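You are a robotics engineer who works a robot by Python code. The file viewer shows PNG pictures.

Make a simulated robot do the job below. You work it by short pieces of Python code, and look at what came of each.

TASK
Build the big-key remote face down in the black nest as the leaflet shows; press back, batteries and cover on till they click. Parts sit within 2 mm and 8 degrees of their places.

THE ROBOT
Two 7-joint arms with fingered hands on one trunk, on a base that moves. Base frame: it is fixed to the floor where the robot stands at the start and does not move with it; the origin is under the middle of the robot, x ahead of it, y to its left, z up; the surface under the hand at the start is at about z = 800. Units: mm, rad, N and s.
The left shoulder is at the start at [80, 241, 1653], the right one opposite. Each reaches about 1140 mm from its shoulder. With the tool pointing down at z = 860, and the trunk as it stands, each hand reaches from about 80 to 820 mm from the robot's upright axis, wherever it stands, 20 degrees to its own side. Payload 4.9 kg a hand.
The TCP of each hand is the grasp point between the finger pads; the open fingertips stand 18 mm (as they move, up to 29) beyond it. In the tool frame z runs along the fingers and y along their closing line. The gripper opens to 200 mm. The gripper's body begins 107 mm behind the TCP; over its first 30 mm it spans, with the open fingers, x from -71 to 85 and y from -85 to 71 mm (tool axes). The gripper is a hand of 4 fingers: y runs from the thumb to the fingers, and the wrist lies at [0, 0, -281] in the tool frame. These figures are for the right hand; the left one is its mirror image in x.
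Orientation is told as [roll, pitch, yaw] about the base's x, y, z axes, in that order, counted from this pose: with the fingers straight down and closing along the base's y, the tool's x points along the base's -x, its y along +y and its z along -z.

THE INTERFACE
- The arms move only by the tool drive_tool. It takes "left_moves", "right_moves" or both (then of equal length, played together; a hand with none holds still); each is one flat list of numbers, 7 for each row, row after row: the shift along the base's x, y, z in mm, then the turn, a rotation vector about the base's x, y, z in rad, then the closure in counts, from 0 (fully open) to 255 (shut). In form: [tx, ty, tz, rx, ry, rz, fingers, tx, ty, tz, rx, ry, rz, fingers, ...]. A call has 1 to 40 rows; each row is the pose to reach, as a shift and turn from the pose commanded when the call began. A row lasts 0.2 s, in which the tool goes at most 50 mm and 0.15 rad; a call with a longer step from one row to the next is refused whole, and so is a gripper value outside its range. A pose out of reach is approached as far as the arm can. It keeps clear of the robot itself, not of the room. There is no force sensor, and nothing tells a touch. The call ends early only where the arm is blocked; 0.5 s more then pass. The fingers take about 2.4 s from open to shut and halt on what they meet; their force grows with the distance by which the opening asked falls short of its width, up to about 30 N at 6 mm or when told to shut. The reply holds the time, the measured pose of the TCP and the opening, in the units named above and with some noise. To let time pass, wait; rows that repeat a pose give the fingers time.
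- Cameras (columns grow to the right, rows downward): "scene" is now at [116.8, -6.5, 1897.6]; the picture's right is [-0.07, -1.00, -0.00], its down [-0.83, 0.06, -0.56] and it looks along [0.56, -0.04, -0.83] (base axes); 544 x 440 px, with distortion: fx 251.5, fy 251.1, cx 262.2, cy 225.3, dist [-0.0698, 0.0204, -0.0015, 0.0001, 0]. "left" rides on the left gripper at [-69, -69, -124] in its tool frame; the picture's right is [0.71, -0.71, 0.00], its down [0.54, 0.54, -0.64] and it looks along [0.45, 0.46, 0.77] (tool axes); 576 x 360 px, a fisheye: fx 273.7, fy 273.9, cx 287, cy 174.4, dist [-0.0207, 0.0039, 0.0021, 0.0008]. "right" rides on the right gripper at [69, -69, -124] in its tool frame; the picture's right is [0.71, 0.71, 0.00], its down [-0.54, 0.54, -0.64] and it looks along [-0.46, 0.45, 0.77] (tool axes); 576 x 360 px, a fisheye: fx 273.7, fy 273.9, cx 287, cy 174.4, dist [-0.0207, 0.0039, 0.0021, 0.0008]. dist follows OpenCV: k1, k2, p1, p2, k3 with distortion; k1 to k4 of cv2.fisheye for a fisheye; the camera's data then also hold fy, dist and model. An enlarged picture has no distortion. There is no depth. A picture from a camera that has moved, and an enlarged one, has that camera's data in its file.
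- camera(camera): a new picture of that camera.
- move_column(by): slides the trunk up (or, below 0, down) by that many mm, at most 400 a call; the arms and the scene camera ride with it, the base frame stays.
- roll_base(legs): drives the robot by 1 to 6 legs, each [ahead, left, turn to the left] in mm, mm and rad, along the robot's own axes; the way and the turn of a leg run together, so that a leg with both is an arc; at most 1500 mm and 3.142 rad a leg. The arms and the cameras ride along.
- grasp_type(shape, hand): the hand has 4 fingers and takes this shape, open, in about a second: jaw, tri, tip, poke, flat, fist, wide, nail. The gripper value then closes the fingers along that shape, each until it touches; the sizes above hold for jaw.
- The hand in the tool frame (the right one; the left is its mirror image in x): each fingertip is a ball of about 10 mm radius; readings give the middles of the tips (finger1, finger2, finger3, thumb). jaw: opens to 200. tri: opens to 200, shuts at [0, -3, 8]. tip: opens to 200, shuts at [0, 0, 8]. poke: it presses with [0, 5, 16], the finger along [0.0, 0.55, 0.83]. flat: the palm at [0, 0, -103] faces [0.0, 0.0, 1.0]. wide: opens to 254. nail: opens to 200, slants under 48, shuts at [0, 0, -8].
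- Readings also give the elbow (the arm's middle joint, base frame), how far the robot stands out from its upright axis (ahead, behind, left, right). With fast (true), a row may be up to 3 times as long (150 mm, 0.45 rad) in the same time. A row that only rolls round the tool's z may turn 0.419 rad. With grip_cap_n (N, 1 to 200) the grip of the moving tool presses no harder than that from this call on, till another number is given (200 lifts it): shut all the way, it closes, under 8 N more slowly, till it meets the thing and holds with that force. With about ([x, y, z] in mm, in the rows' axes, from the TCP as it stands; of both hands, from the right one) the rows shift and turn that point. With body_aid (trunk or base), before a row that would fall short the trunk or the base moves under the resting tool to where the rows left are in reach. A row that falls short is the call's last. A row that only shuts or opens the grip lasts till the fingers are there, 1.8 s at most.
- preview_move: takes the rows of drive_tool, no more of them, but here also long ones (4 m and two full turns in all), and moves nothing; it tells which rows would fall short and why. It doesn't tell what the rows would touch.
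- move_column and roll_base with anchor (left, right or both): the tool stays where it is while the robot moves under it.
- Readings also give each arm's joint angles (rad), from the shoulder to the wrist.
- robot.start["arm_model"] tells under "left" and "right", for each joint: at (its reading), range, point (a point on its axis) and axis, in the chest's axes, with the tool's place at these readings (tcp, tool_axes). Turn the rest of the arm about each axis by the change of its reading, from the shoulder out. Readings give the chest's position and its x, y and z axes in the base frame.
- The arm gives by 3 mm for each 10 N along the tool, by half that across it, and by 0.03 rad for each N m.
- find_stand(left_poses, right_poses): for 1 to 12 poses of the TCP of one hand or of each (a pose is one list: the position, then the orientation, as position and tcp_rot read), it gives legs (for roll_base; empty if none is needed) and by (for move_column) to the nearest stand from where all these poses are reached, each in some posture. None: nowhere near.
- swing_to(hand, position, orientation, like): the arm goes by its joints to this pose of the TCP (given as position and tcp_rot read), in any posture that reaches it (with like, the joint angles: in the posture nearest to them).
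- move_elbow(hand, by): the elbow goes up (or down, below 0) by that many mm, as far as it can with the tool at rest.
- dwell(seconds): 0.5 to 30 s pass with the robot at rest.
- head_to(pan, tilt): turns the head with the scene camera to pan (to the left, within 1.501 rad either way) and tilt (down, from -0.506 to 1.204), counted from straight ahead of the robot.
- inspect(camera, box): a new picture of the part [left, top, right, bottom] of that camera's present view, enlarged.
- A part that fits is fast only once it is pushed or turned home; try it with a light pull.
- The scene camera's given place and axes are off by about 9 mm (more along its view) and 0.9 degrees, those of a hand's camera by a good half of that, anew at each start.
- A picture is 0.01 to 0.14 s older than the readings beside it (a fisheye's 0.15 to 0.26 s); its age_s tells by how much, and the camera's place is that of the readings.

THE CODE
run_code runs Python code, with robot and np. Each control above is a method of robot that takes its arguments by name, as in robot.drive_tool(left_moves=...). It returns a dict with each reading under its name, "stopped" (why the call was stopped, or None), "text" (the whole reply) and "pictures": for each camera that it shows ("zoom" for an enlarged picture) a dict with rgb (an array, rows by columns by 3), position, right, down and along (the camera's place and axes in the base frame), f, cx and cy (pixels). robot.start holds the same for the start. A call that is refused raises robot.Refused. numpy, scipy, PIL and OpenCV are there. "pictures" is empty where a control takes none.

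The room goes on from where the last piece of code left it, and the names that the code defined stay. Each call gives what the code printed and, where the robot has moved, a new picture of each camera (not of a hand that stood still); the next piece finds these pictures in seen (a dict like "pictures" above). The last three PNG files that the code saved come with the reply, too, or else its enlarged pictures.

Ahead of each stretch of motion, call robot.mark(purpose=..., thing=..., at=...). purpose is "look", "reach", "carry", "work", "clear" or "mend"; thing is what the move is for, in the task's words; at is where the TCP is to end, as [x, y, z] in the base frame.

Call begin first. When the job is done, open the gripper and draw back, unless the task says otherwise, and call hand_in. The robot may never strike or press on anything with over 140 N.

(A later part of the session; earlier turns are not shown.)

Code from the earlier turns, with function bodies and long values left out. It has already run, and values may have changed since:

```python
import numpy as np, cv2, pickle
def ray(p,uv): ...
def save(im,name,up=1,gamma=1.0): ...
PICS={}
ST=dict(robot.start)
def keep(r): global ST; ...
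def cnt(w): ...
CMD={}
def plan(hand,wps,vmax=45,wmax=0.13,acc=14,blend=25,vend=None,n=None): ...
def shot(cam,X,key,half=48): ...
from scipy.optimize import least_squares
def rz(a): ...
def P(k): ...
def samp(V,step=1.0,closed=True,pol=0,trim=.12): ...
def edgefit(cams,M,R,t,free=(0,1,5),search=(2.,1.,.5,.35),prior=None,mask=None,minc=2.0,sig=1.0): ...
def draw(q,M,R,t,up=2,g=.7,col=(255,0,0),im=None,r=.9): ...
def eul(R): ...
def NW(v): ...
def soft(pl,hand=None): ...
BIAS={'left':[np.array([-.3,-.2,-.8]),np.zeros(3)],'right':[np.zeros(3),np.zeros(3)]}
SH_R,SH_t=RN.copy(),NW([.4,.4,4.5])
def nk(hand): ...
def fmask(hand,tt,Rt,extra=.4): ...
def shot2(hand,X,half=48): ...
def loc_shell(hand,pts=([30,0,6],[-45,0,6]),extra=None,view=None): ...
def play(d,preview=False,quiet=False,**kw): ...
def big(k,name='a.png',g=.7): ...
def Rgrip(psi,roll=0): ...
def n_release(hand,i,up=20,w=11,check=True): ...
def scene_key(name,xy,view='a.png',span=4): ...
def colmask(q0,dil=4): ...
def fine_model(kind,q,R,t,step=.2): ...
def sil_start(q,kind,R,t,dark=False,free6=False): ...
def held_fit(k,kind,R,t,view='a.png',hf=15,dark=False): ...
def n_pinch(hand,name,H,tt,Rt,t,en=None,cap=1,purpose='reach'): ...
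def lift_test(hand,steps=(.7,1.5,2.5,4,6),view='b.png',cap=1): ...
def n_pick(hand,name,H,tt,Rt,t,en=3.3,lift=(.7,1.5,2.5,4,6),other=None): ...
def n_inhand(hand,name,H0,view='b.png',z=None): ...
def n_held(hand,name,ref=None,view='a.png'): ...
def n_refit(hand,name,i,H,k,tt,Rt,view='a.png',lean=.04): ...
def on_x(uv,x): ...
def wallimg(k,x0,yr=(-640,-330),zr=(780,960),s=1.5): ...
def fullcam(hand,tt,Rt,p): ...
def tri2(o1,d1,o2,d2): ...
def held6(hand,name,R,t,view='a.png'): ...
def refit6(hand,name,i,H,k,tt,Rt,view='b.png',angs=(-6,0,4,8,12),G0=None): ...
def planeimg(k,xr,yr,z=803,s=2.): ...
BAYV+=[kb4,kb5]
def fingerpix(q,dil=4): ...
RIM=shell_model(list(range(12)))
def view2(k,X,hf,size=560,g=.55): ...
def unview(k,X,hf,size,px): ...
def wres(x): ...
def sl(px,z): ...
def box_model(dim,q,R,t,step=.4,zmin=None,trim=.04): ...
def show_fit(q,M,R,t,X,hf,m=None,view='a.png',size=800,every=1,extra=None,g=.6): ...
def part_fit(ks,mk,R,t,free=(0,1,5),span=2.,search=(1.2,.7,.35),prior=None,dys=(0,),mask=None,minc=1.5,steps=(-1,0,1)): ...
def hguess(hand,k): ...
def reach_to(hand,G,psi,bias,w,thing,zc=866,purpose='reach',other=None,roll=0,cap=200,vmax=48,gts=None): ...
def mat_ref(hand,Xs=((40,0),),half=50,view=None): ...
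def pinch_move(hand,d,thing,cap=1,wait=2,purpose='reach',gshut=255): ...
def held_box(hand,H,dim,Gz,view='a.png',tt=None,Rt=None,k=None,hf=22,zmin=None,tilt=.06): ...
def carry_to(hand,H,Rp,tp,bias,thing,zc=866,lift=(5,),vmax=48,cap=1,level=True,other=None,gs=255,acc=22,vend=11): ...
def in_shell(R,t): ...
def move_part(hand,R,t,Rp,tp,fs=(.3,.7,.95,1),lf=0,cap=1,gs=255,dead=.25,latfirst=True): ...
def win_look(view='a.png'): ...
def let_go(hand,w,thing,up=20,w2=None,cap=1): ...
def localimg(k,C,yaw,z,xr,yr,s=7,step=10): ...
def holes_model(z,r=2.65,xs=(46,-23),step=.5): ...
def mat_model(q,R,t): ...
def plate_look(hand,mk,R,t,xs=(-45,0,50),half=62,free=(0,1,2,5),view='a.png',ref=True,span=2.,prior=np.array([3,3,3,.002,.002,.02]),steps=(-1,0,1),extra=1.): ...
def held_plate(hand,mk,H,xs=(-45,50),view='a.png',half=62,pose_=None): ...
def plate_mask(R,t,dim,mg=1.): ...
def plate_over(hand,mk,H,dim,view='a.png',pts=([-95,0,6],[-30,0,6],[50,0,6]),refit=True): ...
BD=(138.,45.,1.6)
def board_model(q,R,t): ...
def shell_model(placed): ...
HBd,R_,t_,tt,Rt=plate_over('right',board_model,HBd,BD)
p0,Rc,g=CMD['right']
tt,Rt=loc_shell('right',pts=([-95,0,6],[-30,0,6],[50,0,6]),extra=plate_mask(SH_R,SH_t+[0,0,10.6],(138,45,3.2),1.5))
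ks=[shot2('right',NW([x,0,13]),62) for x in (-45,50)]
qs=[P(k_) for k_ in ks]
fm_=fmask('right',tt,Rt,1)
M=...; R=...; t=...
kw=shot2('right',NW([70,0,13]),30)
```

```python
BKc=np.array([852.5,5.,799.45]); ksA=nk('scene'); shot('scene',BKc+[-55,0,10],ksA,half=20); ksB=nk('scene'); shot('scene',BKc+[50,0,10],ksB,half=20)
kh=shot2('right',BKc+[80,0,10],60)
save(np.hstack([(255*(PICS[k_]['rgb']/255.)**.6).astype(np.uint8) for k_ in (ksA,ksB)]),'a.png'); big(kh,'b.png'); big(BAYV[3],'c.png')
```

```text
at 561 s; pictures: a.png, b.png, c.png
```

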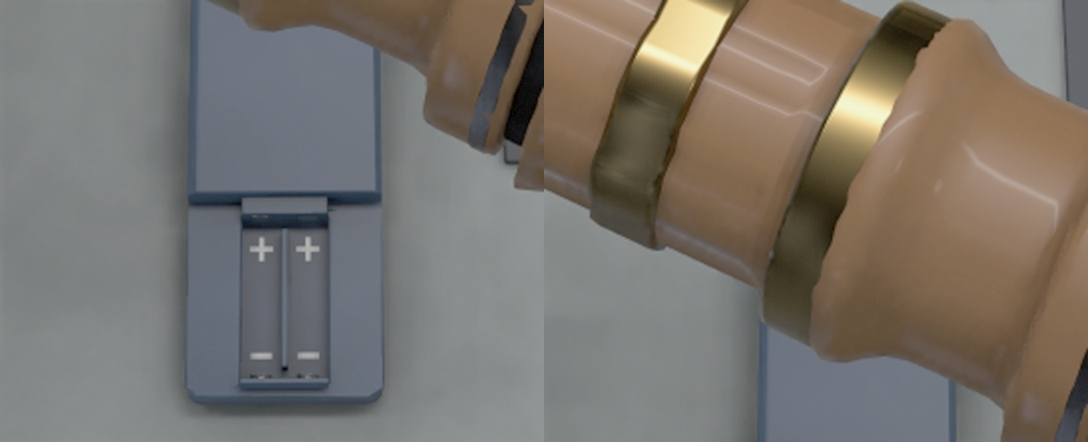

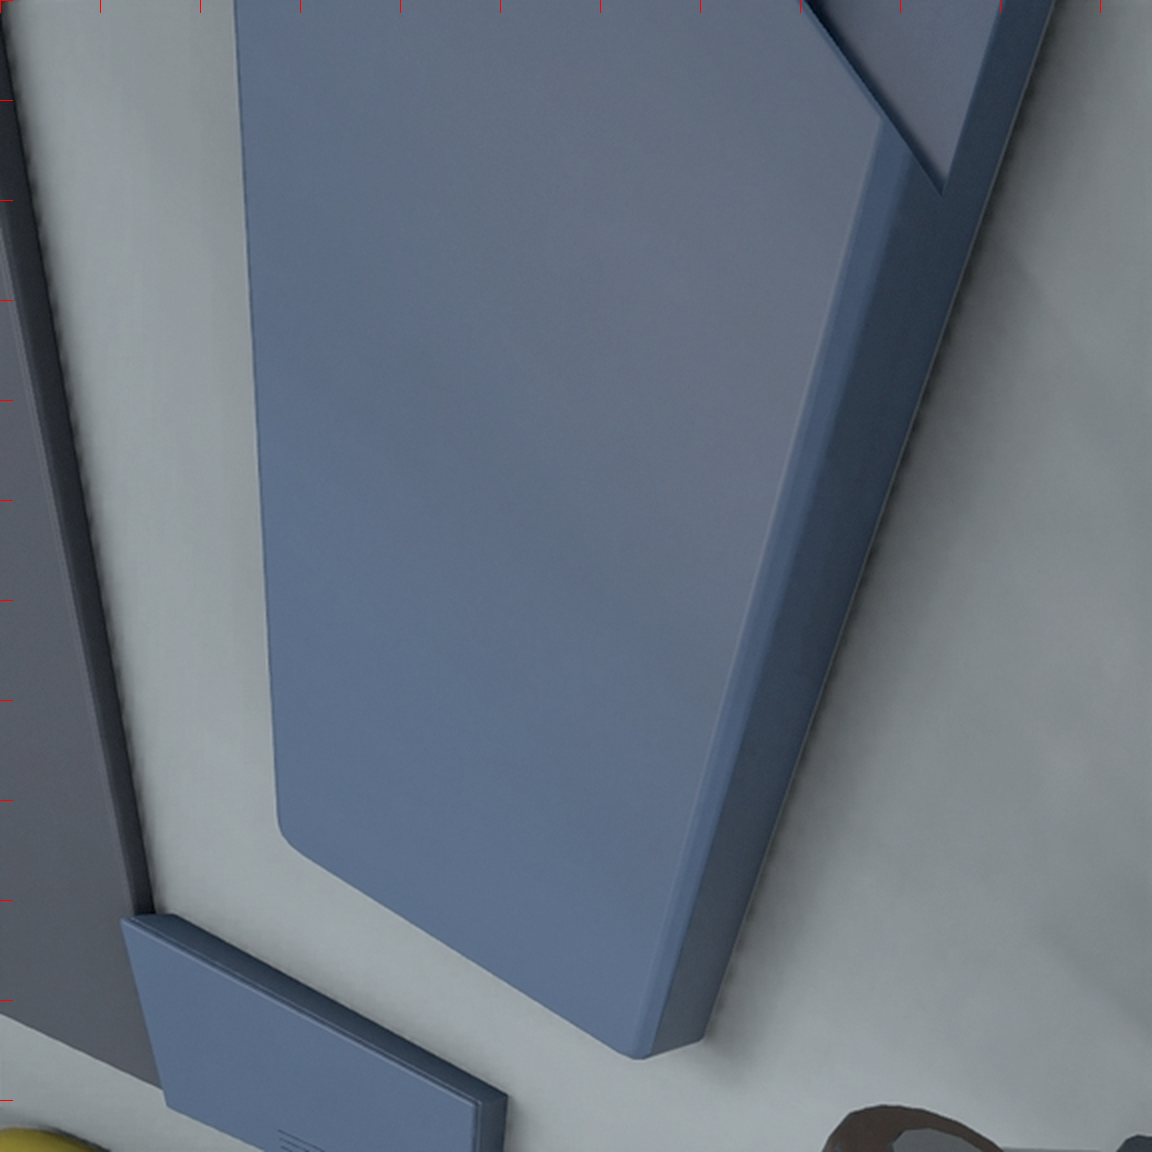

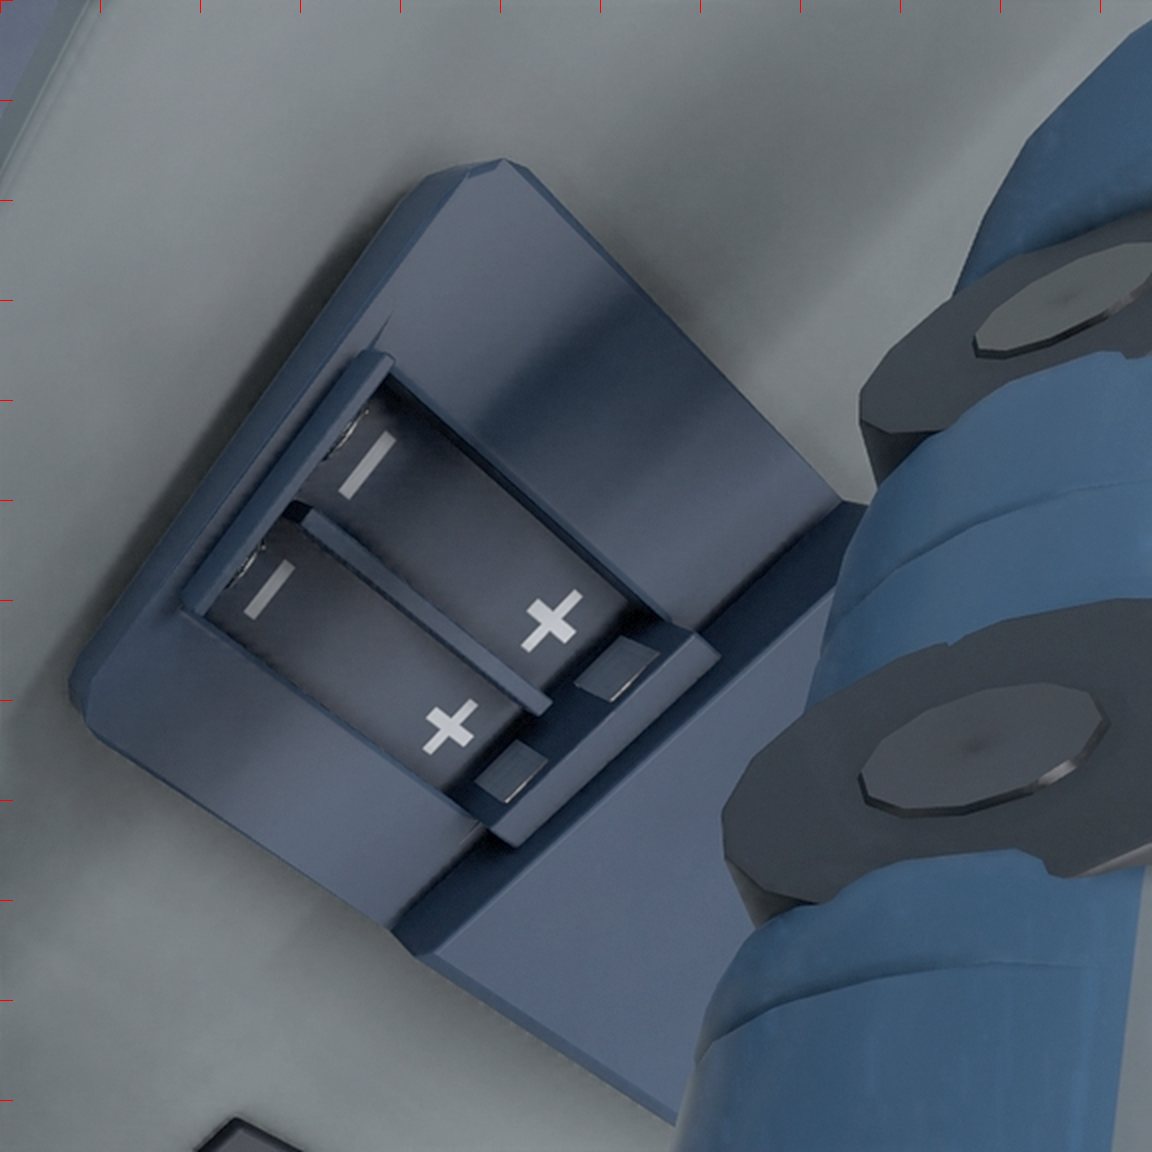

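```python
cor2={'plusL':((615,691),(552,620)),'plusR':((508,792),(450,726)),'minL':((383,491),(367,465)),'minR':((280,611),(269,589)),
'div_tL':((312,535),(314,508)),'div_tR':((297,553),(301,523)),'div_hL':((607,786),(552,703)),'div_hR':((596,799),(541,716)),
'hb_-L':((743,736),(693,632)),'hb_+L':((774,768),(720,657)),'hb_+R':((569,946),(516,847)),'hb_-R':((535,920),(491,826)),
'tw_+L':((367,398),(394,364)),'tw_+R':((173,641),(201,617)),'tw_-R':((158,632),(184,607)),
'stepL':((908,615),(842,500)),'stepR':((448,1017),(389,930)),'topR':((476,1055),(430,953)),'chamR':((459,1056),(415,955)),'tailL':((487,196),(503,160)),'tailR':((75,762),(95,738))}
qa,qb=P(BAYV[0]),P(BAYV[3]); PT={}
for nm,(a,b) in cor2.items():
    X,e=tri2(qa['position'],np.ravel(ray(qa,(np.array(a)+.5)/2-.5)),qb['position'],np.ravel(ray(qb,(np.array(b)+.5)/2-.5))); PT[nm]=(X,e)
u=(PT['stepL'][0]+PT['stepR'][0])/2-(PT['tailL'][0]+PT['tailR'][0])/2; v=PT['stepL'][0]-PT['stepR'][0]; yawB=np.arctan2(-v[0],v[1]); o=(PT['stepL'][0]+PT['stepR'][0])/2; o[2]=799.45; print(np.degrees(yawB),np.degrees(np.arctan2(u[1],u[0])),o)
for nm,(X,e) in PT.items(): print(nm,np.round(rz(yawB).T@(X-o),1),round(e,2))
```

```text
-3.5028925389439793 -3.100860194521141 [801.79   8.91 799.45]
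plusL [-12.6   7.2   5.4] 0.27
plusR [-12.9  -6.7   5.7] 0.21
minL [-43.6   7.1   5.3] 0.23
minR [-43.7  -6.8   5.3] 0.21
div_tL [-47.2   1.1   9.2] 0.23
div_tR [-47.6  -0.7   9.9] 0.48
div_hL [-8.3  0.9 10.7] 0.01
div_hR [-8.1 -0.7 10.7] 0.04
hb_-L [-4.9 12.8 14.9] 0.04
hb_+L [-0.4 12.7 15.7] 0.05
hb_+R [ -0.3 -12.6  15.5] 0.1
hb_-R [ -5.8 -12.4  16.1] 0.09
tw_+L [-52.4  12.9  14.5] 0.12
tw_+R [-52.1 -12.6  13.7] 0.02
tw_-R [-53.7 -13.   12.6] 0.64
stepL [-0.  29.  10.4] 0.34
stepR [  0. -29.  10.] 0.27
topR [  1.  -27.5  17.7] 0.11
chamR [ -0.4 -28.7  17.7] 0.2
tailL [-53.9  28.5  10. ] 0.1
tailR [-51.3 -29.2   9.4] 0.88
at 561 s; pictures: none, as the robot has not moved
```

```python
RB=rz(np.radians(-3.25)); oB=o.copy(); q=P(kh)
def hit(q,px,axis,val,R=None,o=None):
    R=RB if R is None else R; o=oB if o is None else o; c=R.T@(q['position']-o); d=R.T@np.ravel(ray(q,(np.array(px)+.5)/2-.5)); return np.round(c+d*(val-c[axis])/d[axis],1)
print('bottom on table',[hit(q,p_,2,0).tolist() for p_ in ((1052,0),(850,600),(703,1040))])
print('wall y=29',[hit(q,p_,1,29).tolist() for p_ in ((1052,0),(703,1040),(911,152),(652,1052),(942,193),(998,0))])
for z in (18,19,20): print(z,'inner cham',[hit(q,p_,2,z).tolist() for p_ in ((882,117),(632,1040))],'far',[hit(q,p_,2,z).tolist() for p_ in ((235,0),(278,820))],'head',[hit(q,p_,2,z).tolist() for p_ in ((300,853),(625,1056))])
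print('tail bottom',[hit(qa,p_,2,0).tolist() for p_ in ((400,212),(65,655))],[hit(qb,p_,2,0).tolist() for p_ in ((400,200),(90,640))])
print('tail top',[hit(qa,p_,2,10.2).tolist() for p_ in ((445,207),(75,690))],[hit(qb,p_,2,10.2).tolist() for p_ in ((465,180),(95,690))])
```

```text
bottom on table [[-22.8, 29.3, 0.0], [48.6, 28.7, -0.0], [152.1, 28.1, 0.0]]
wall y=29 [[-22.9, 29.0, -0.5], [150.6, 29.0, 1.8], [0.5, 29.0, 15.6], [149.0, 29.0, 17.0], [0.1, 29.0, 8.3], [-16.6, 29.0, 8.8]]
18 inner cham [[1.0, 27.0, 18.0], [148.3, 25.8, 18.0]] far [[46.5, -27.7, 18.0], [149.1, -28.5, 18.0]] head [[153.3, -25.8, 18.0], [153.5, 25.4, 18.0]]
19 inner cham [[1.0, 27.6, 19.0], [147.3, 26.4, 19.0]] far [[46.3, -26.8, 19.0], [148.2, -27.5, 19.0]] head [[152.3, -24.8, 19.0], [152.6, 25.9, 19.0]]
20 inner cham [[1.0, 28.1, 20.0], [146.4, 27.0, 20.0]] far [[46.0, -25.9, 20.0], [147.3, -26.6, 20.0]] head [[151.4, -23.9, 20.0], [151.6, 26.5, 20.0]]
tail bottom [[-56.2, 23.7, 0.0], [-56.2, -24.4, 0.0]] [[-56.1, 24.9, 0.0], [-56.3, -21.3, 0.0]]
tail top [[-55.8, 26.3, 10.2], [-55.6, -22.9, 10.2]] [[-55.8, 26.2, 10.2], [-55.9, -24.4, 10.2]]
at 561 s; pictures: none, as the robot has not moved
```

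```python
KR=rz(np.radians(-3.5)); Kt=oB+KR@[73.3,0,0]; KH=18.2
def plus_(cx,cy,z,a=3.3,b=.8): return np.array([[cx+u_,cy+v_,z] for u_,v_ in [(a,-b),(a,b),(b,b),(b,a),(-b,a),(-b,b),(-a,b),(-a,-b),(-b,-b),(-b,-a),(b,-a),(b,-b)]])
def seg(a,b,step=1.): return samp(np.array([a,b],float),step,closed=False,trim=.02)
def back_model(q,R,t,marks=True):
    o=R.T@(q['position']-t); E=[]
    for s in (1,-1):
        if s*o[1]>29: E+=[seg([-124,s*29,0],[75,s*29,0],1.5),seg([-72,s*27.5,KH],[75,s*27.5,KH],3),seg([-124,s*29,10],[-74,s*29,10],2)]
        else: E+=[seg([-72,s*27.7,KH],[75,s*27.7,KH],1.5),seg([-124,s*29,10],[-74,s*29,10],1.5)]
    E.append(seg([79.3,-24,KH],[79.3,24,KH],.8) if o[0]<80 else seg([80.5,-24,0],[80.5,24,0],.8))
    E.append(seg([-129.3,-24,10],[-129.3,24,10],.8) if o[0]>-129 else seg([-129.5,-24,0],[-129.5,24,0],.8))
    if marks:
        for s in (1,-1): E+=[samp(plus_(-86,s*6.9,5.4),.5,trim=.15),samp(np.array([[-117.8,s*6.9-3.3,5.4],[-116.2,s*6.9-3.3,5.4],[-116.2,s*6.9+3.3,5.4],[-117.8,s*6.9+3.3,5.4]]),.5,trim=.15)]
    return np.vstack(E)
GT=np.array([-.3,1.5,8.6]); Rg=Rgrip(-3.5); bias=np.array([-1.3,2.3,-.3]); BIAS['right']=[bias.copy(),np.zeros(3)]; Gb=Kt+KR@[-28,0,13]; tgB=Gb-Rg@GT-bias; print(tgB)
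p0,Rc,g=CMD['right']; pl=soft(plan('right',[(p0+[-3,-14,24],None,g),(np.r_[tgB[:2],884],Rg,cnt(70))],vmax=45,acc=20,blend=22),'right')
robot.mark(purpose='reach',thing='back',at=[float(v) for v in tgB]); play({'right':pl})
keep(robot.grasp_type(shape='tip',hand='right')); CMD['right'][2]=0; print(ST['right_position'],ST['right_fingertips'],ST['right_gripper_width'])
R1,t1,tt,Rt=plate_look('right',back_model,KR,Kt,xs=(-95,-20,50),half=58,ref=False,span=1.5,extra=2); print('G in back frame',R1.T@(tt+Rt@GT-t1))
```

```text
[847.92   2.36 821.35]
right t 562.2 pos [847.3   4.2 884.1] err [-0.62  1.84  0.1 ] rpy [-0.11  0.29 -3.32] rerr [-0.1   0.29  0.18] w 69.7 q [0.41, -0.051, -0.915, 1.824, -0.038, -1.792, -1.016] chestz 1562.5
  tips [[146.1, 0.3, -12.2], [-0.3, 45.8, 6.3], [-145.8, 0.4, -13.4], [-0.3, -44.9, 7.4]]
[847.2, 4.3, 884.1] [[146.1, 0.3, -12.2], [0.3, 108.5, 9.3], [-145.8, 0.4, -13.4], [0.1, -108.2, 9.5]] 189.4
plate off by [-1.5   1.14  1.3 ] [ 0.    0.   -0.05] {'n': 446, 'med': 0.043, 'inl': 0.86}
G in back frame [-26.87  -0.28  74.34]
at 563 s; pictures: scene, right, a.png
```

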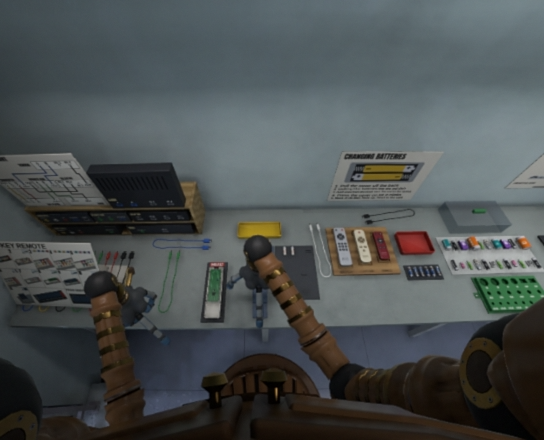

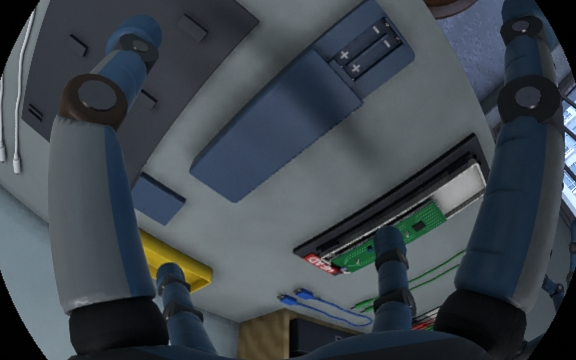

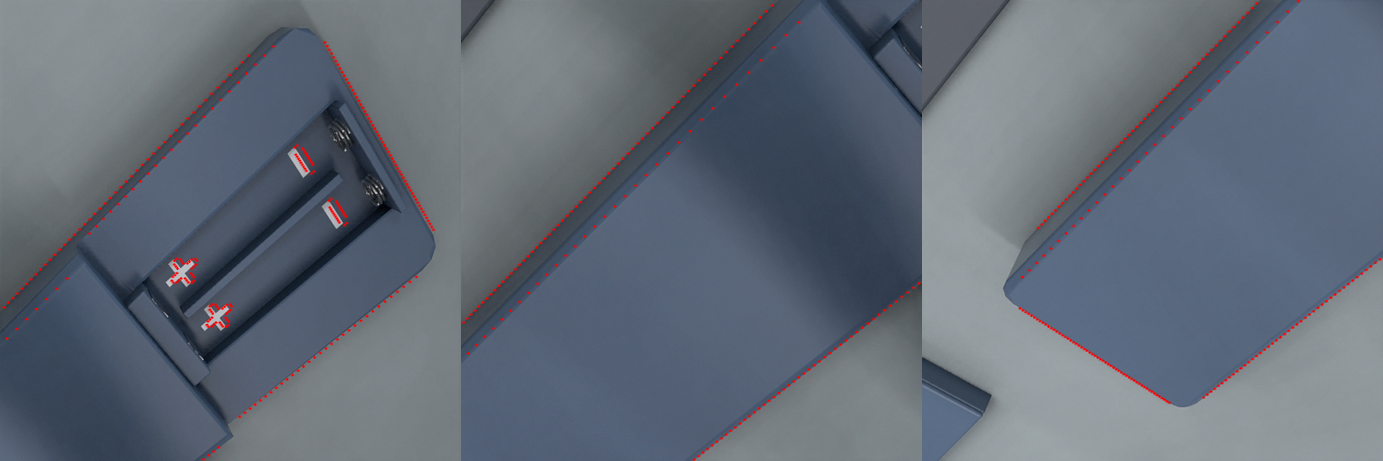

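```python
MARKS=np.vstack([x_ for s in (1,-1) for x_ in (samp(plus_(-86,s*6.9,5.4),.4,trim=.15,pol=-1),samp(np.array([[-117.8,s*6.9-3.3,5.4],[-116.2,s*6.9-3.3,5.4],[-116.2,s*6.9+3.3,5.4],[-117.8,s*6.9+3.3,5.4]]),.4,trim=.15,pol=-1))])
_bm=back_model
def back_model(q,R,t): return np.vstack([_bm(q,R,t,False),MARKS])
tt,Rt=loc_shell('right',pts=([-95,0,6],[30,0,6]),extra=plate_mask(SH_R,SH_t+[0,0,10.6],(138,45,3.2),1.5))
kB=[shot2('right',Kt+KR@[x,0,8],h_) for x,h_ in ((-100,48),(-30,50),(50,50))]; qs=[P(k_) for k_ in kB]; M=back_model(qs[0],KR,Kt)
R1,t1,i=edgefit(qs,M,KR,Kt,free=(0,1,5),search=(2,1),minc=3); R1,t1,i=edgefit(qs,M,R1,t1,free=(0,1,2,5),search=(.8,.5,.3),minc=3); print(t1-Kt,eul(R1),i)
save(draw(qs[0],M,R1,t1,up=2,r=.8),'a.png'); save(draw(qs[2],M,R1,t1,up=2,r=.8),'b.png')
```

```text
shell seen off by [-2.46 -1.08  1.1 ] [-0.    0.    0.08] {'n': 224, 'med': 0.064, 'inl': 0.95}
bias [ 0.42  4.49 -1.45] [-0.08  0.14  0.12]
[0.51 0.3  0.17] [ 0.    0.   -3.67] {'n': 167, 'med': 0.013, 'inl': 0.98}
at 563 s; pictures: a.png, b.png
```

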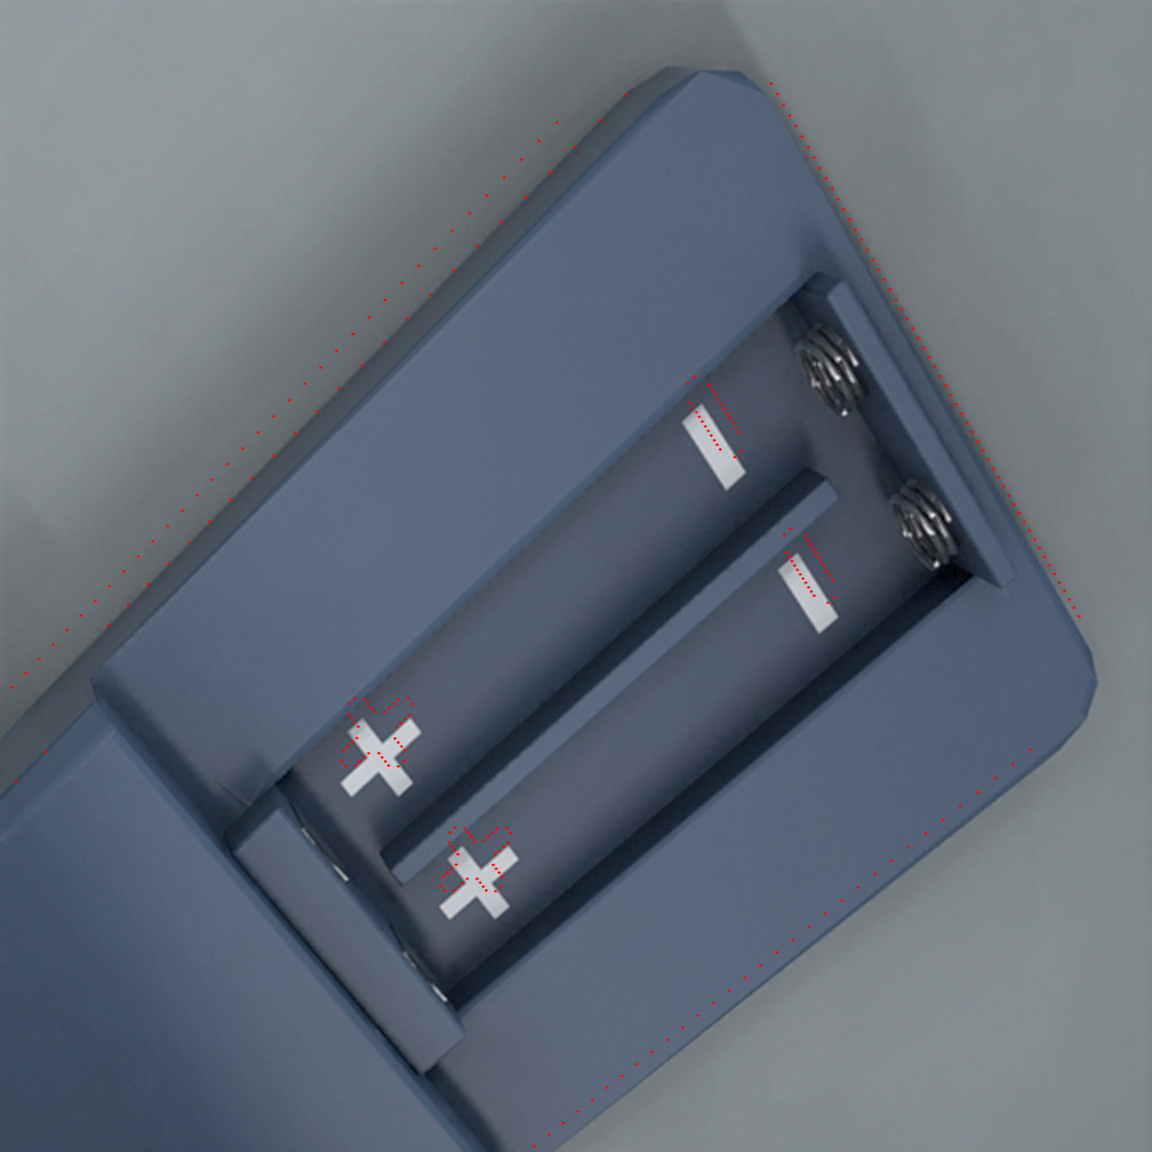

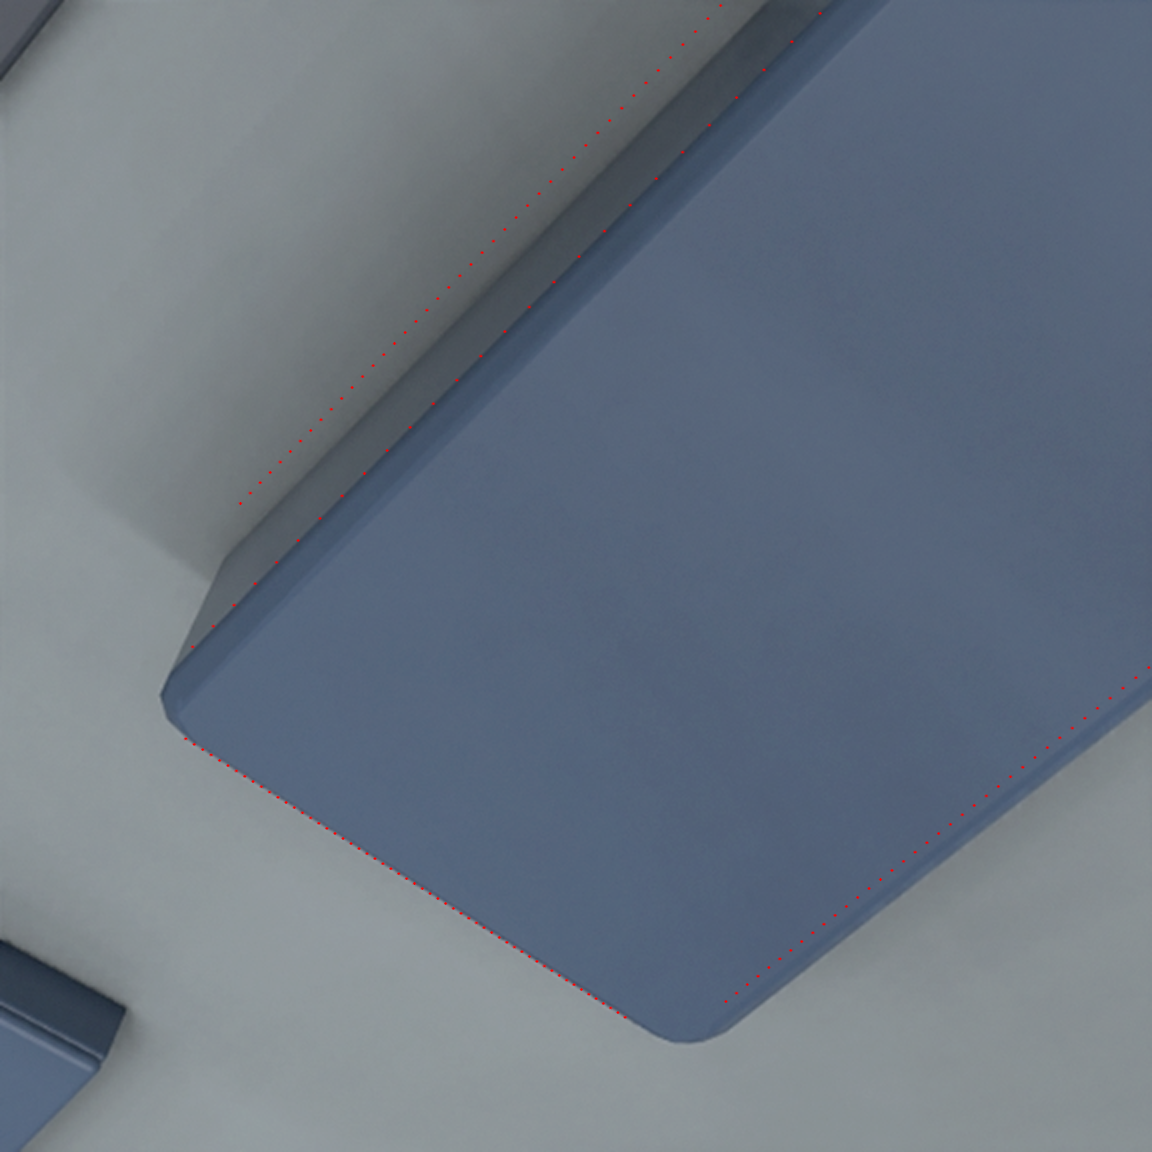

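```python
names=['xp','xm','yb','zf','xh0','xh1','yh','zh','xt0','xt1','zt','xd0','xd1','yd','zd','zp','zw','H','yc','xhe','xs']
v0=dict(xp=-86,xm=-117,yb=6.9,zf=5.4,xh0=-78.6,xh1=-73.6,yh=12.7,zh=15.5,xt0=-127.3,xt1=-125.6,zt=14,xd0=-120.6,xd1=-81.5,yd=.9,zd=10.3,zp=10,zw=16,H=18.2,yc=27,xhe=79.3,xs=-73.3)
def fpts(v):
    d={}
    for s,n in ((1,'L'),(-1,'R')):
        d['plus'+n]=(v['xp'],s*v['yb'],v['zf']); d['min'+n]=(v['xm'],s*v['yb'],v['zf']); d['div_t'+n]=(v['xd0'],s*v['yd'],v['zd']); d['div_h'+n]=(v['xd1'],s*v['yd'],v['zd'])
        d['hb_-'+n]=(v['xh0'],s*v['yh'],v['zh']); d['hb_+'+n]=(v['xh1'],s*v['yh'],v['zh']); d['tw_+'+n]=(v['xt1'],s*v['yh'],v['zt']); d['tw_-'+n]=(v['xt0'],s*v['yh'],v['zt']); d['step'+n]=(v['xs'],s*29,v['zp'])
    return d
def flines(v):
    d={'head':((v['xhe'],0,v['H']),(0,1,0)),'tailtop':((-129.5,0,v['zp']),(0,1,0)),'tailbot':((-129.5,0,0),(0,1,0))}
    for s,n in ((1,'L'),(-1,'R')): d['bot'+n]=((0,s*29,0),(1,0,0)); d['wall'+n]=((0,s*29,v['zw']),(1,0,0)); d['cham'+n]=((0,s*v['yc'],v['H']),(1,0,0)); d['plate'+n]=((0,s*29,v['zp']),(1,0,0))
    return d
OB=[(BAYV[0],0,{k_:v_[0] for k_,v_ in cor2.items() if k_ not in('topR','chamR','tailL','tailR')},[('tailbot',(400,212)),('tailbot',(65,655))]),
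    (BAYV[3],1,{k_:v_[1] for k_,v_ in cor2.items() if k_ not in('topR','chamR','tailL','tailR')},[('tailbot',(400,200)),('tailbot',(90,640))]),
    (kh,2,{'stepL':(942,193)},[('botL',(1052,0)),('botL',(703,1040)),('wallL',(911,152)),('wallL',(652,1052)),('chamL',(882,117)),('chamL',(632,1040)),('plateL',(998,0)),('chamR',(235,0)),('chamR',(278,820)),('head',(300,853)),('head',(625,1056))]),
    (kB[0],3,{'plusR':(380,757),'plusL':(480,881),'minR':(714,447),'minL':(808,593),'hb_-R':(280,808),'hb_+R':(236,853),'hb_+L':(422,1073),'hb_-L':(465,1036),'tw_+R':(826,294),'tw_-R':(843,280),'tw_-L':(1017,576),'tw_+L':(1003,587),'div_tR':(826,478),'div_tL':(838,496),'div_hR':(391,868),'div_hL':(403,885),'stepR':(92,679)},
       [('botR',(630,88)),('botR',(0,755)),('tailtop',(770,97)),('tailtop',(1085,635)),('plateR',(690,82)),('plateL',(1055,752)),('plateL',(555,1152))]),
    (kB[2],3,{},[('botR',(765,0)),('botR',(224,560)),('wallR',(832,0)),('wallR',(172,672)),('chamR',(890,0)),('chamR',(180,718)),('wallL',(1152,705)),('wallL',(735,1025)),('chamL',(1152,685)),('head',(200,745)),('head',(660,1035))])]
RAYS=[(P(k_)['position'],s_,{n_:np.ravel(ray(P(k_),(np.array(p_)+.5)/2-.5)) for n_,p_ in pts.items()},[(n_,np.ravel(ray(P(k_),(np.array(p_)+.5)/2-.5))) for n_,p_ in ls]) for k_,s_,pts,ls in OB]
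def bres(x):
    v=dict(zip(names,x)); n=len(names); R=rz(np.radians(x[n+2])); t=np.r_[x[n:n+2],799.45]; off=x[n+3:].reshape(4,3); F,L=fpts(v),flines(v); out=[]
    for c,s_,pts,ls in RAYS:
        c=R.T@(c+off[s_]-t)
        for n_,d in pts.items(): d=R.T@d/np.linalg.norm(d); w=np.array(F[n_])-c; out+=list((w-d*(w@d))/.15)
        for n_,d in ls: d=R.T@d/np.linalg.norm(d); nn=np.cross(d,L[n_][1]); out.append((np.array(L[n_][0])-c)@nn/np.linalg.norm(nn)/.1)
    return np.r_[out,off.ravel()/np.repeat([.7,.7,1,1.5],3)]
r_=least_squares(bres,np.r_[[v0[n_] for n_ in names],Kt[:2],-3.5,np.zeros(12)],loss='soft_l1'); BV=dict(zip(names,np.round(r_.x,2))); n=len(names); print({k_:float(v_) for k_,v_ in BV.items()}); print(r_.x[n:n+3],np.round(r_.x[n+3:].reshape(4,3),1),np.round(np.percentile(np.abs(r_.fun),[50,90,100]),1))
KR=rz(np.radians(r_.x[n+2])); Kt=np.r_[r_.x[n:n+2],799.45]; offC=r_.x[n+3:].reshape(4,3)[3]; print('G in back frame',KR.T@(tt+offC+Rt@GT-Kt))
```

```text
{'xp': -85.5, 'xm': -116.57, 'yb': 6.96, 'zf': 4.03, 'xh0': -78.02, 'xh1': -73.16, 'yh': 12.67, 'zh': 14.12, 'xt0': -126.99, 'xt1': -125.56, 'zt': 13.8, 'xd0': -120.67, 'xd1': -80.97, 'yd': 0.85, 'zd': 9.12, 'zp': 9.07, 'zw': 15.79, 'H': 18.09, 'yc': 26.86, 'xhe': 78.58, 'xs': -72.99}
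[874.75   4.69  -3.6 ] [[-0.   0.3 -1. ]
 [ 0.3  0.2 -1.3]
 [-0.  -0.7 -1.7]
 [-1.2 -2.3 -0.3]] [0.4 1.4 9.5]
G in back frame [-27.31  -0.36  74.17]
at 563 s; pictures: none, as the robot has not moved
```

```python
def mk_marks(v):
    return np.vstack([x_ for s in (1,-1) for x_ in (samp(plus_(v['xp'],s*v['yb'],v['zf'],3.4,.75),.4,trim=.15,pol=-1),samp(np.array([[v['xm']-.75,s*v['yb']-3.4,v['zf']],[v['xm']+.75,s*v['yb']-3.4,v['zf']],[v['xm']+.75,s*v['yb']+3.4,v['zf']],[v['xm']-.75,s*v['yb']+3.4,v['zf']]]),.4,trim=.15,pol=-1))])
MARKS=mk_marks(BV); KH=18.1
def back_model(q,R,t):
    o=R.T@(q['position']-t); E=[MARKS]; v=BV
    for s in (1,-1):
        if s*o[1]>29: E+=[seg([-124,s*29,0],[75,s*29,0],1.2),seg([-72,s*29,v['zw']],[75,s*29,v['zw']],3),seg([-124,s*29,v['zp']],[-74,s*29,v['zp']],2)]
        else: E+=[seg([-72,s*28.3,17.1],[75,s*28.3,17.1],1.5),seg([-124,s*29,v['zp']],[-74,s*29,v['zp']],1.2)]
    E.append(seg([v['xhe'],-23,KH],[v['xhe'],23,KH],.6) if o[0]<80 else seg([80.5,-24,0],[80.5,24,0],.8))
    E.append(seg([-129.5,-23,v['zp']],[-129.5,23,v['zp']],.8) if o[0]>-129 else seg([-129.5,-24,0],[-129.5,24,0],.8))
    return np.vstack(E)
p0,Rc,g=CMD['right']; d=KR@np.array([-0.7,.36,13.3-74.2]); tg=p0+d; gc=cnt(74)
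robot.mark(purpose='reach',thing='back',at=[float(v) for v in tg])
play({'right':[(p0+d*[min(1,2*f_),min(1,2*f_),f_],Rc,gc) for f_ in (.02,.07,.15,.26,.38,.5,.62,.74,.86,.95,.99,1)]})
def back_look(R,t,free=(0,1,2,5),view='a.png',pose_=None,prior=np.array([3,3,3,.03,.03,.03]),xs=((-100,56),(-20,60),(55,45)),span=1.2,hand='right',minc=1.5):
    ks=[shot2(hand,t+R@[x,0,8],h_) for x,h_ in xs]; tt,Rt=pose_ or hguess(hand,ks[0]); qs=[P(k_) for k_ in ks]; fm_=fmask(hand,tt,Rt,1.5); M=back_model(qs[0],R,t); res=[]
    for dd in ([0,0,0],[span,0,0],[-span,0,0],[0,span,0],[0,-span,0],[0,0,span],[0,0,-span]):
        try:
            R1,t1,i=edgefit(qs,M,R,t+dd,free=free,search=(1.5,.9),mask=fm_,minc=minc,prior=prior/2); R1,t1,i=edgefit(qs,M,R1,t1,free=free,search=(.6,.35),mask=fm_,minc=minc,prior=prior); res.append((i['n']*i['inl'],R1,t1,i))
        except Exception: pass
    res.sort(key=lambda x:-x[0]); _,R1,t1,i=res[0]; print('back off by',t1-t,eul(R1@R.T),i,[round(r_[0]) for r_ in res])
    if view: save(np.hstack([draw(q_,M,R1,t1,up=.85,r=.6) for q_ in qs]),view)
    return R1,t1,tt,Rt
R1,t1,tt,Rt=back_look(KR,Kt); print('G in back frame',R1.T@(tt+Rt@GT-t1))
```

```text
right t 566.2 pos [846.5   4.9 823.6] err [-0.74  2.13  0.5 ] rpy [-0.11  0.17 -3.27] rerr [-0.1   0.18  0.23] w 72.4 q [0.398, -0.058, -0.897, 1.681, -0.047, -1.646, -1.016] chestz 1562.5
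  tips [[144.0, -0.3, -12.6], [-0.1, 45.6, 8.5], [-145.0, -0.6, -13.3], [-0.2, -46.5, 7.8]]
back off by [ 0.75 -0.45  1.73] [ 0.    0.   -0.54] {'n': 518, 'med': 0.055, 'inl': 0.91} [471, 466, 466, 466, 466, 241, 186]
G in back frame [-28.1    2.46  12.61]
at 566 s; pictures: scene, right, a.png
```

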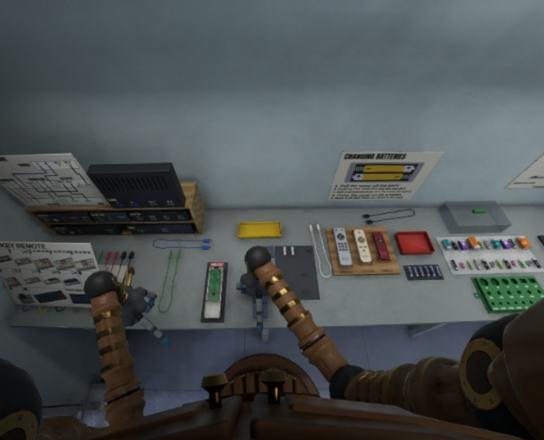

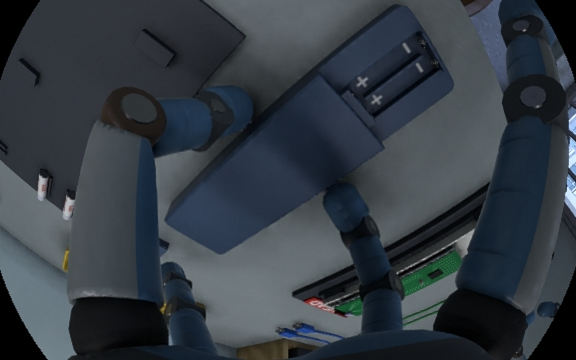

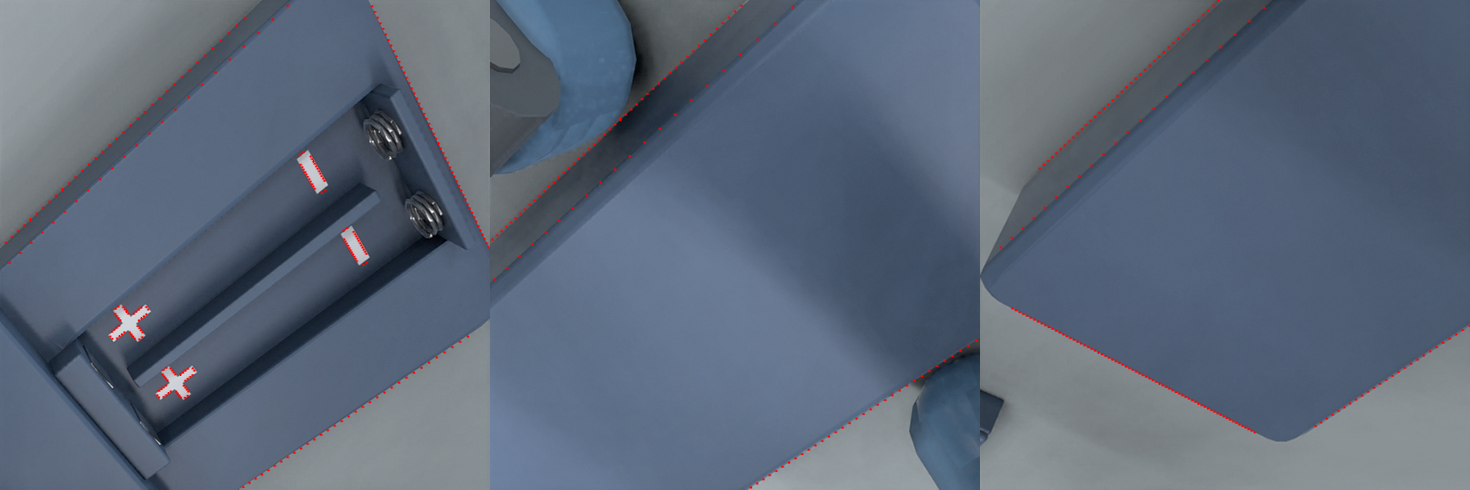

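```python
import inspect as _ins
r=robot.camera(camera='scene'); r2=robot.camera(camera='right')
from PIL import Image
a=r['pictures']['scene']['rgb']; b=r2['pictures']['right']['rgb']
Image.fromarray(a).resize((1088,880)).save('a.png'); Image.fromarray(b).resize((1152,720)).save('b.png')
print(r2['text']); print(R1,t1,tt,Rt,BIAS)
```

```text
taken
[[ 1.    0.07  0.  ]
 [-0.07  1.    0.  ]
 [ 0.    0.    1.  ]] [875.49   4.23 801.18] [847.28   7.27 822.4 ] [[-1.    0.06 -0.  ]
 [ 0.06  1.   -0.  ]
 [ 0.   -0.   -1.  ]] {'left': [array([ 0.73, -1.42, -5.28]), array([0.  , 0.01, 0.  ])], 'right': [array([ 0.42,  4.49, -1.45]), array([-0.,  0.,  0.])]}
at 566 s; pictures: a.png, b.png
```

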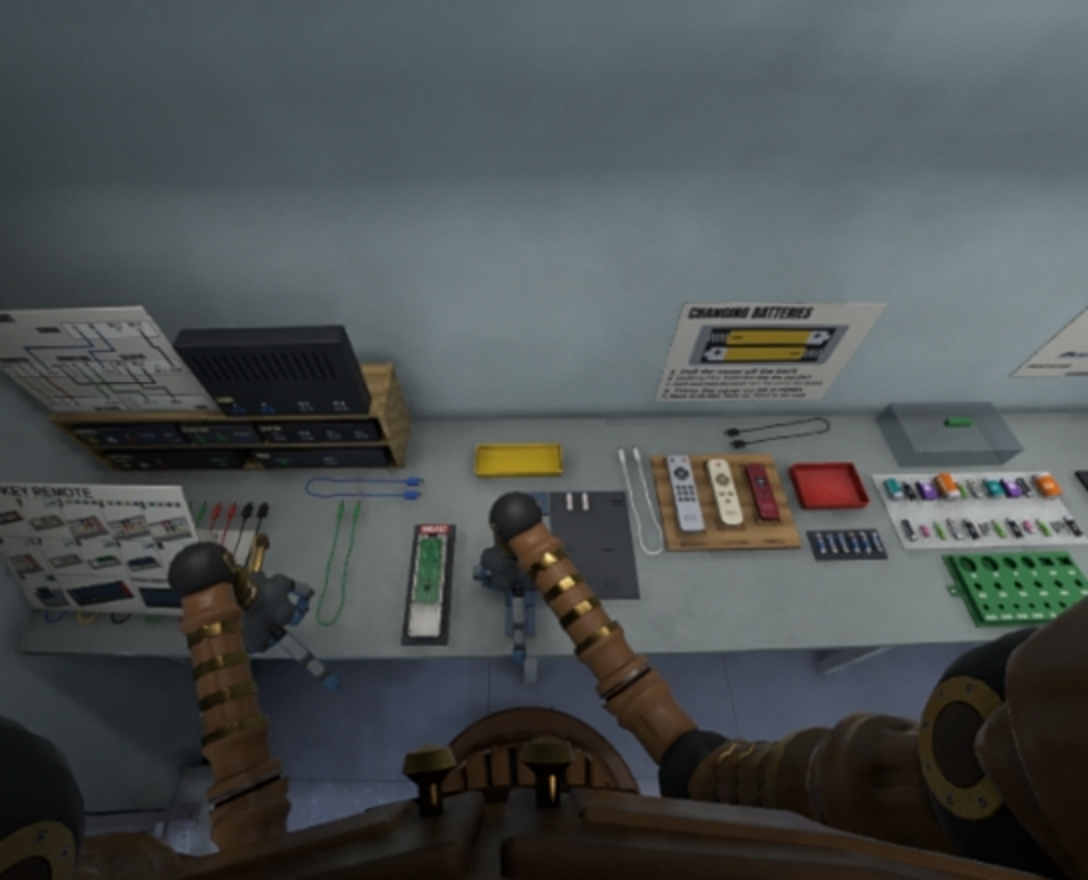

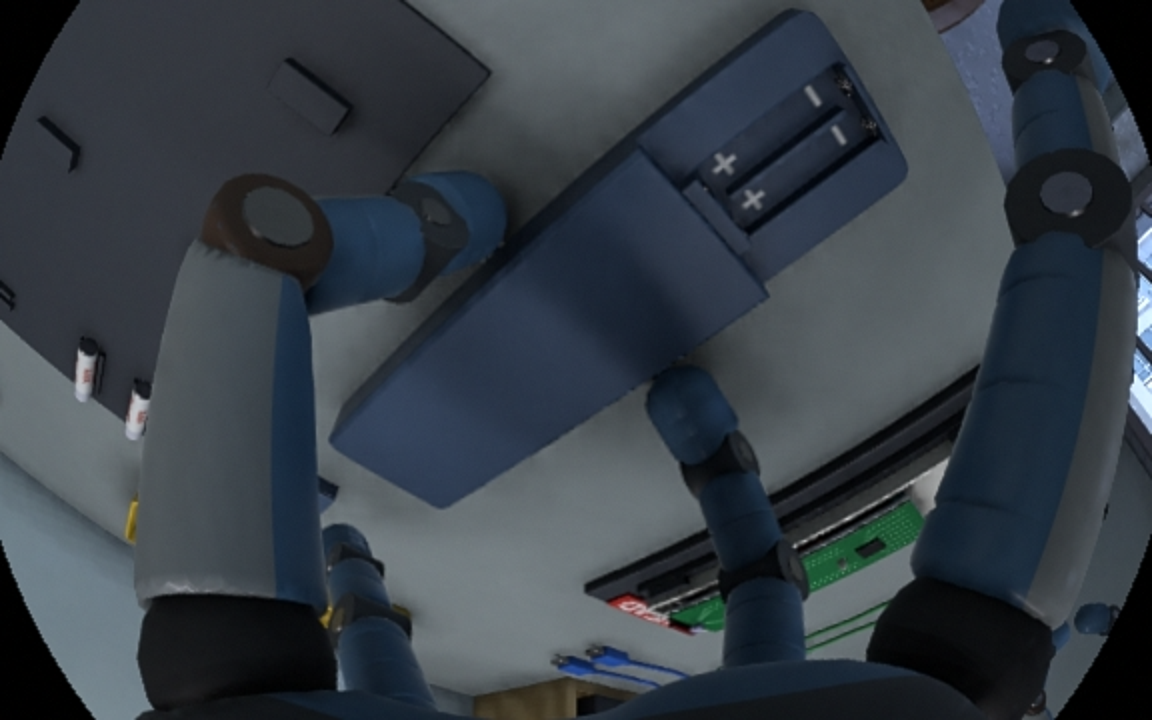

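```python
d=R1@np.array([0,-2.4,0])+[0,0,.3]; p0,Rc,g=CMD['right']; tg=p0+d
robot.mark(purpose='reach',thing='blue back',at=[float(v) for v in tg])
r=play({'right':[(p0+d*.7,Rc,g),(tg,Rc,g),(tg,Rc,255),(tg,Rc,255)]},grip_cap_n=4)
print(r['text'][:900])
R2,t2,tt,Rt=back_look(R1,t1)
GT=np.array([-.3,1.5,8.6]); print('G in back',R2.T@(tt+Rt@GT-t2), eul(R2))
```

```text
right t 568.4 pos [845.9   2.1 823.5] err [-1.17  1.73  0.1 ] rpy [-0.11  0.17 -3.27] rerr [-0.1   0.18  0.23] w 54.7 q [0.401, -0.065, -0.892, 1.686, -0.051, -1.648, -1.025] chestz 1562.5
  tips [[131.2, -0.6, -2.0], [-0.1, 37.9, 7.9], [-134.8, -0.5, -4.5], [0.3, -37.4, 8.0]]
clock: 568.4
left_position: [764.8, 435.8, 878.0]
left_tcp_rot: [0.004, 0.002, 0.812]
left_gripper_width: 16.6
left_shape: nail
left_fingertips: [[-144.2, 0.0, -10.8], [0.1, 18.4, -8.2], [145.8, -0.1, -12.3], [0.3, -17.6, -8.0]]
left_joint angles: [-0.087, -0.29, 0.485, 2.014, 0.131, -1.754, 2.025]
left_elbow: [377.6, 283.6, 1125.2]
right_position: [845.9, 2.1, 823.5]
right_tcp_rot: [-0.002, 0.003, -0.057]
right_gripper_width: 54.7
right_shape: tip
right_fingertips: [[131.2, -0.6, -2.0], [-0.1, 37.9, 7.9], [-134.8, -0.5, -4.5], [0.3, -37.4, 8.0]]
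right_joint angles: [0.401, -0.065, -0.892, 1.686, -0.051, -1.648, -1.025]
right_elbow: [479.6, -198.1, 1116.5]
right joints allow a turn about the tool's z of: [5.061, -1.92]
trunk travel left (down, up): [-581.0, 259.0]
robot x, y, heading: [390.8, 15.4, -0.001]
stands out: [606.0, 300.0, 541.0, 342.0]
chest position: [391.6, 17.2, 1562.5]
che
back off by [ 0.28 -0.48  0.17] [ 0.    0.   -0.07] {'n': 459, 'med': 0.065, 'inl': 0.9} [413, 413, 413, 413, 413, 413, 413]
G in back [-28.49   0.42  12.86] [ 0.    0.   -4.22]
at 568 s; pictures: scene, right, a.png
```

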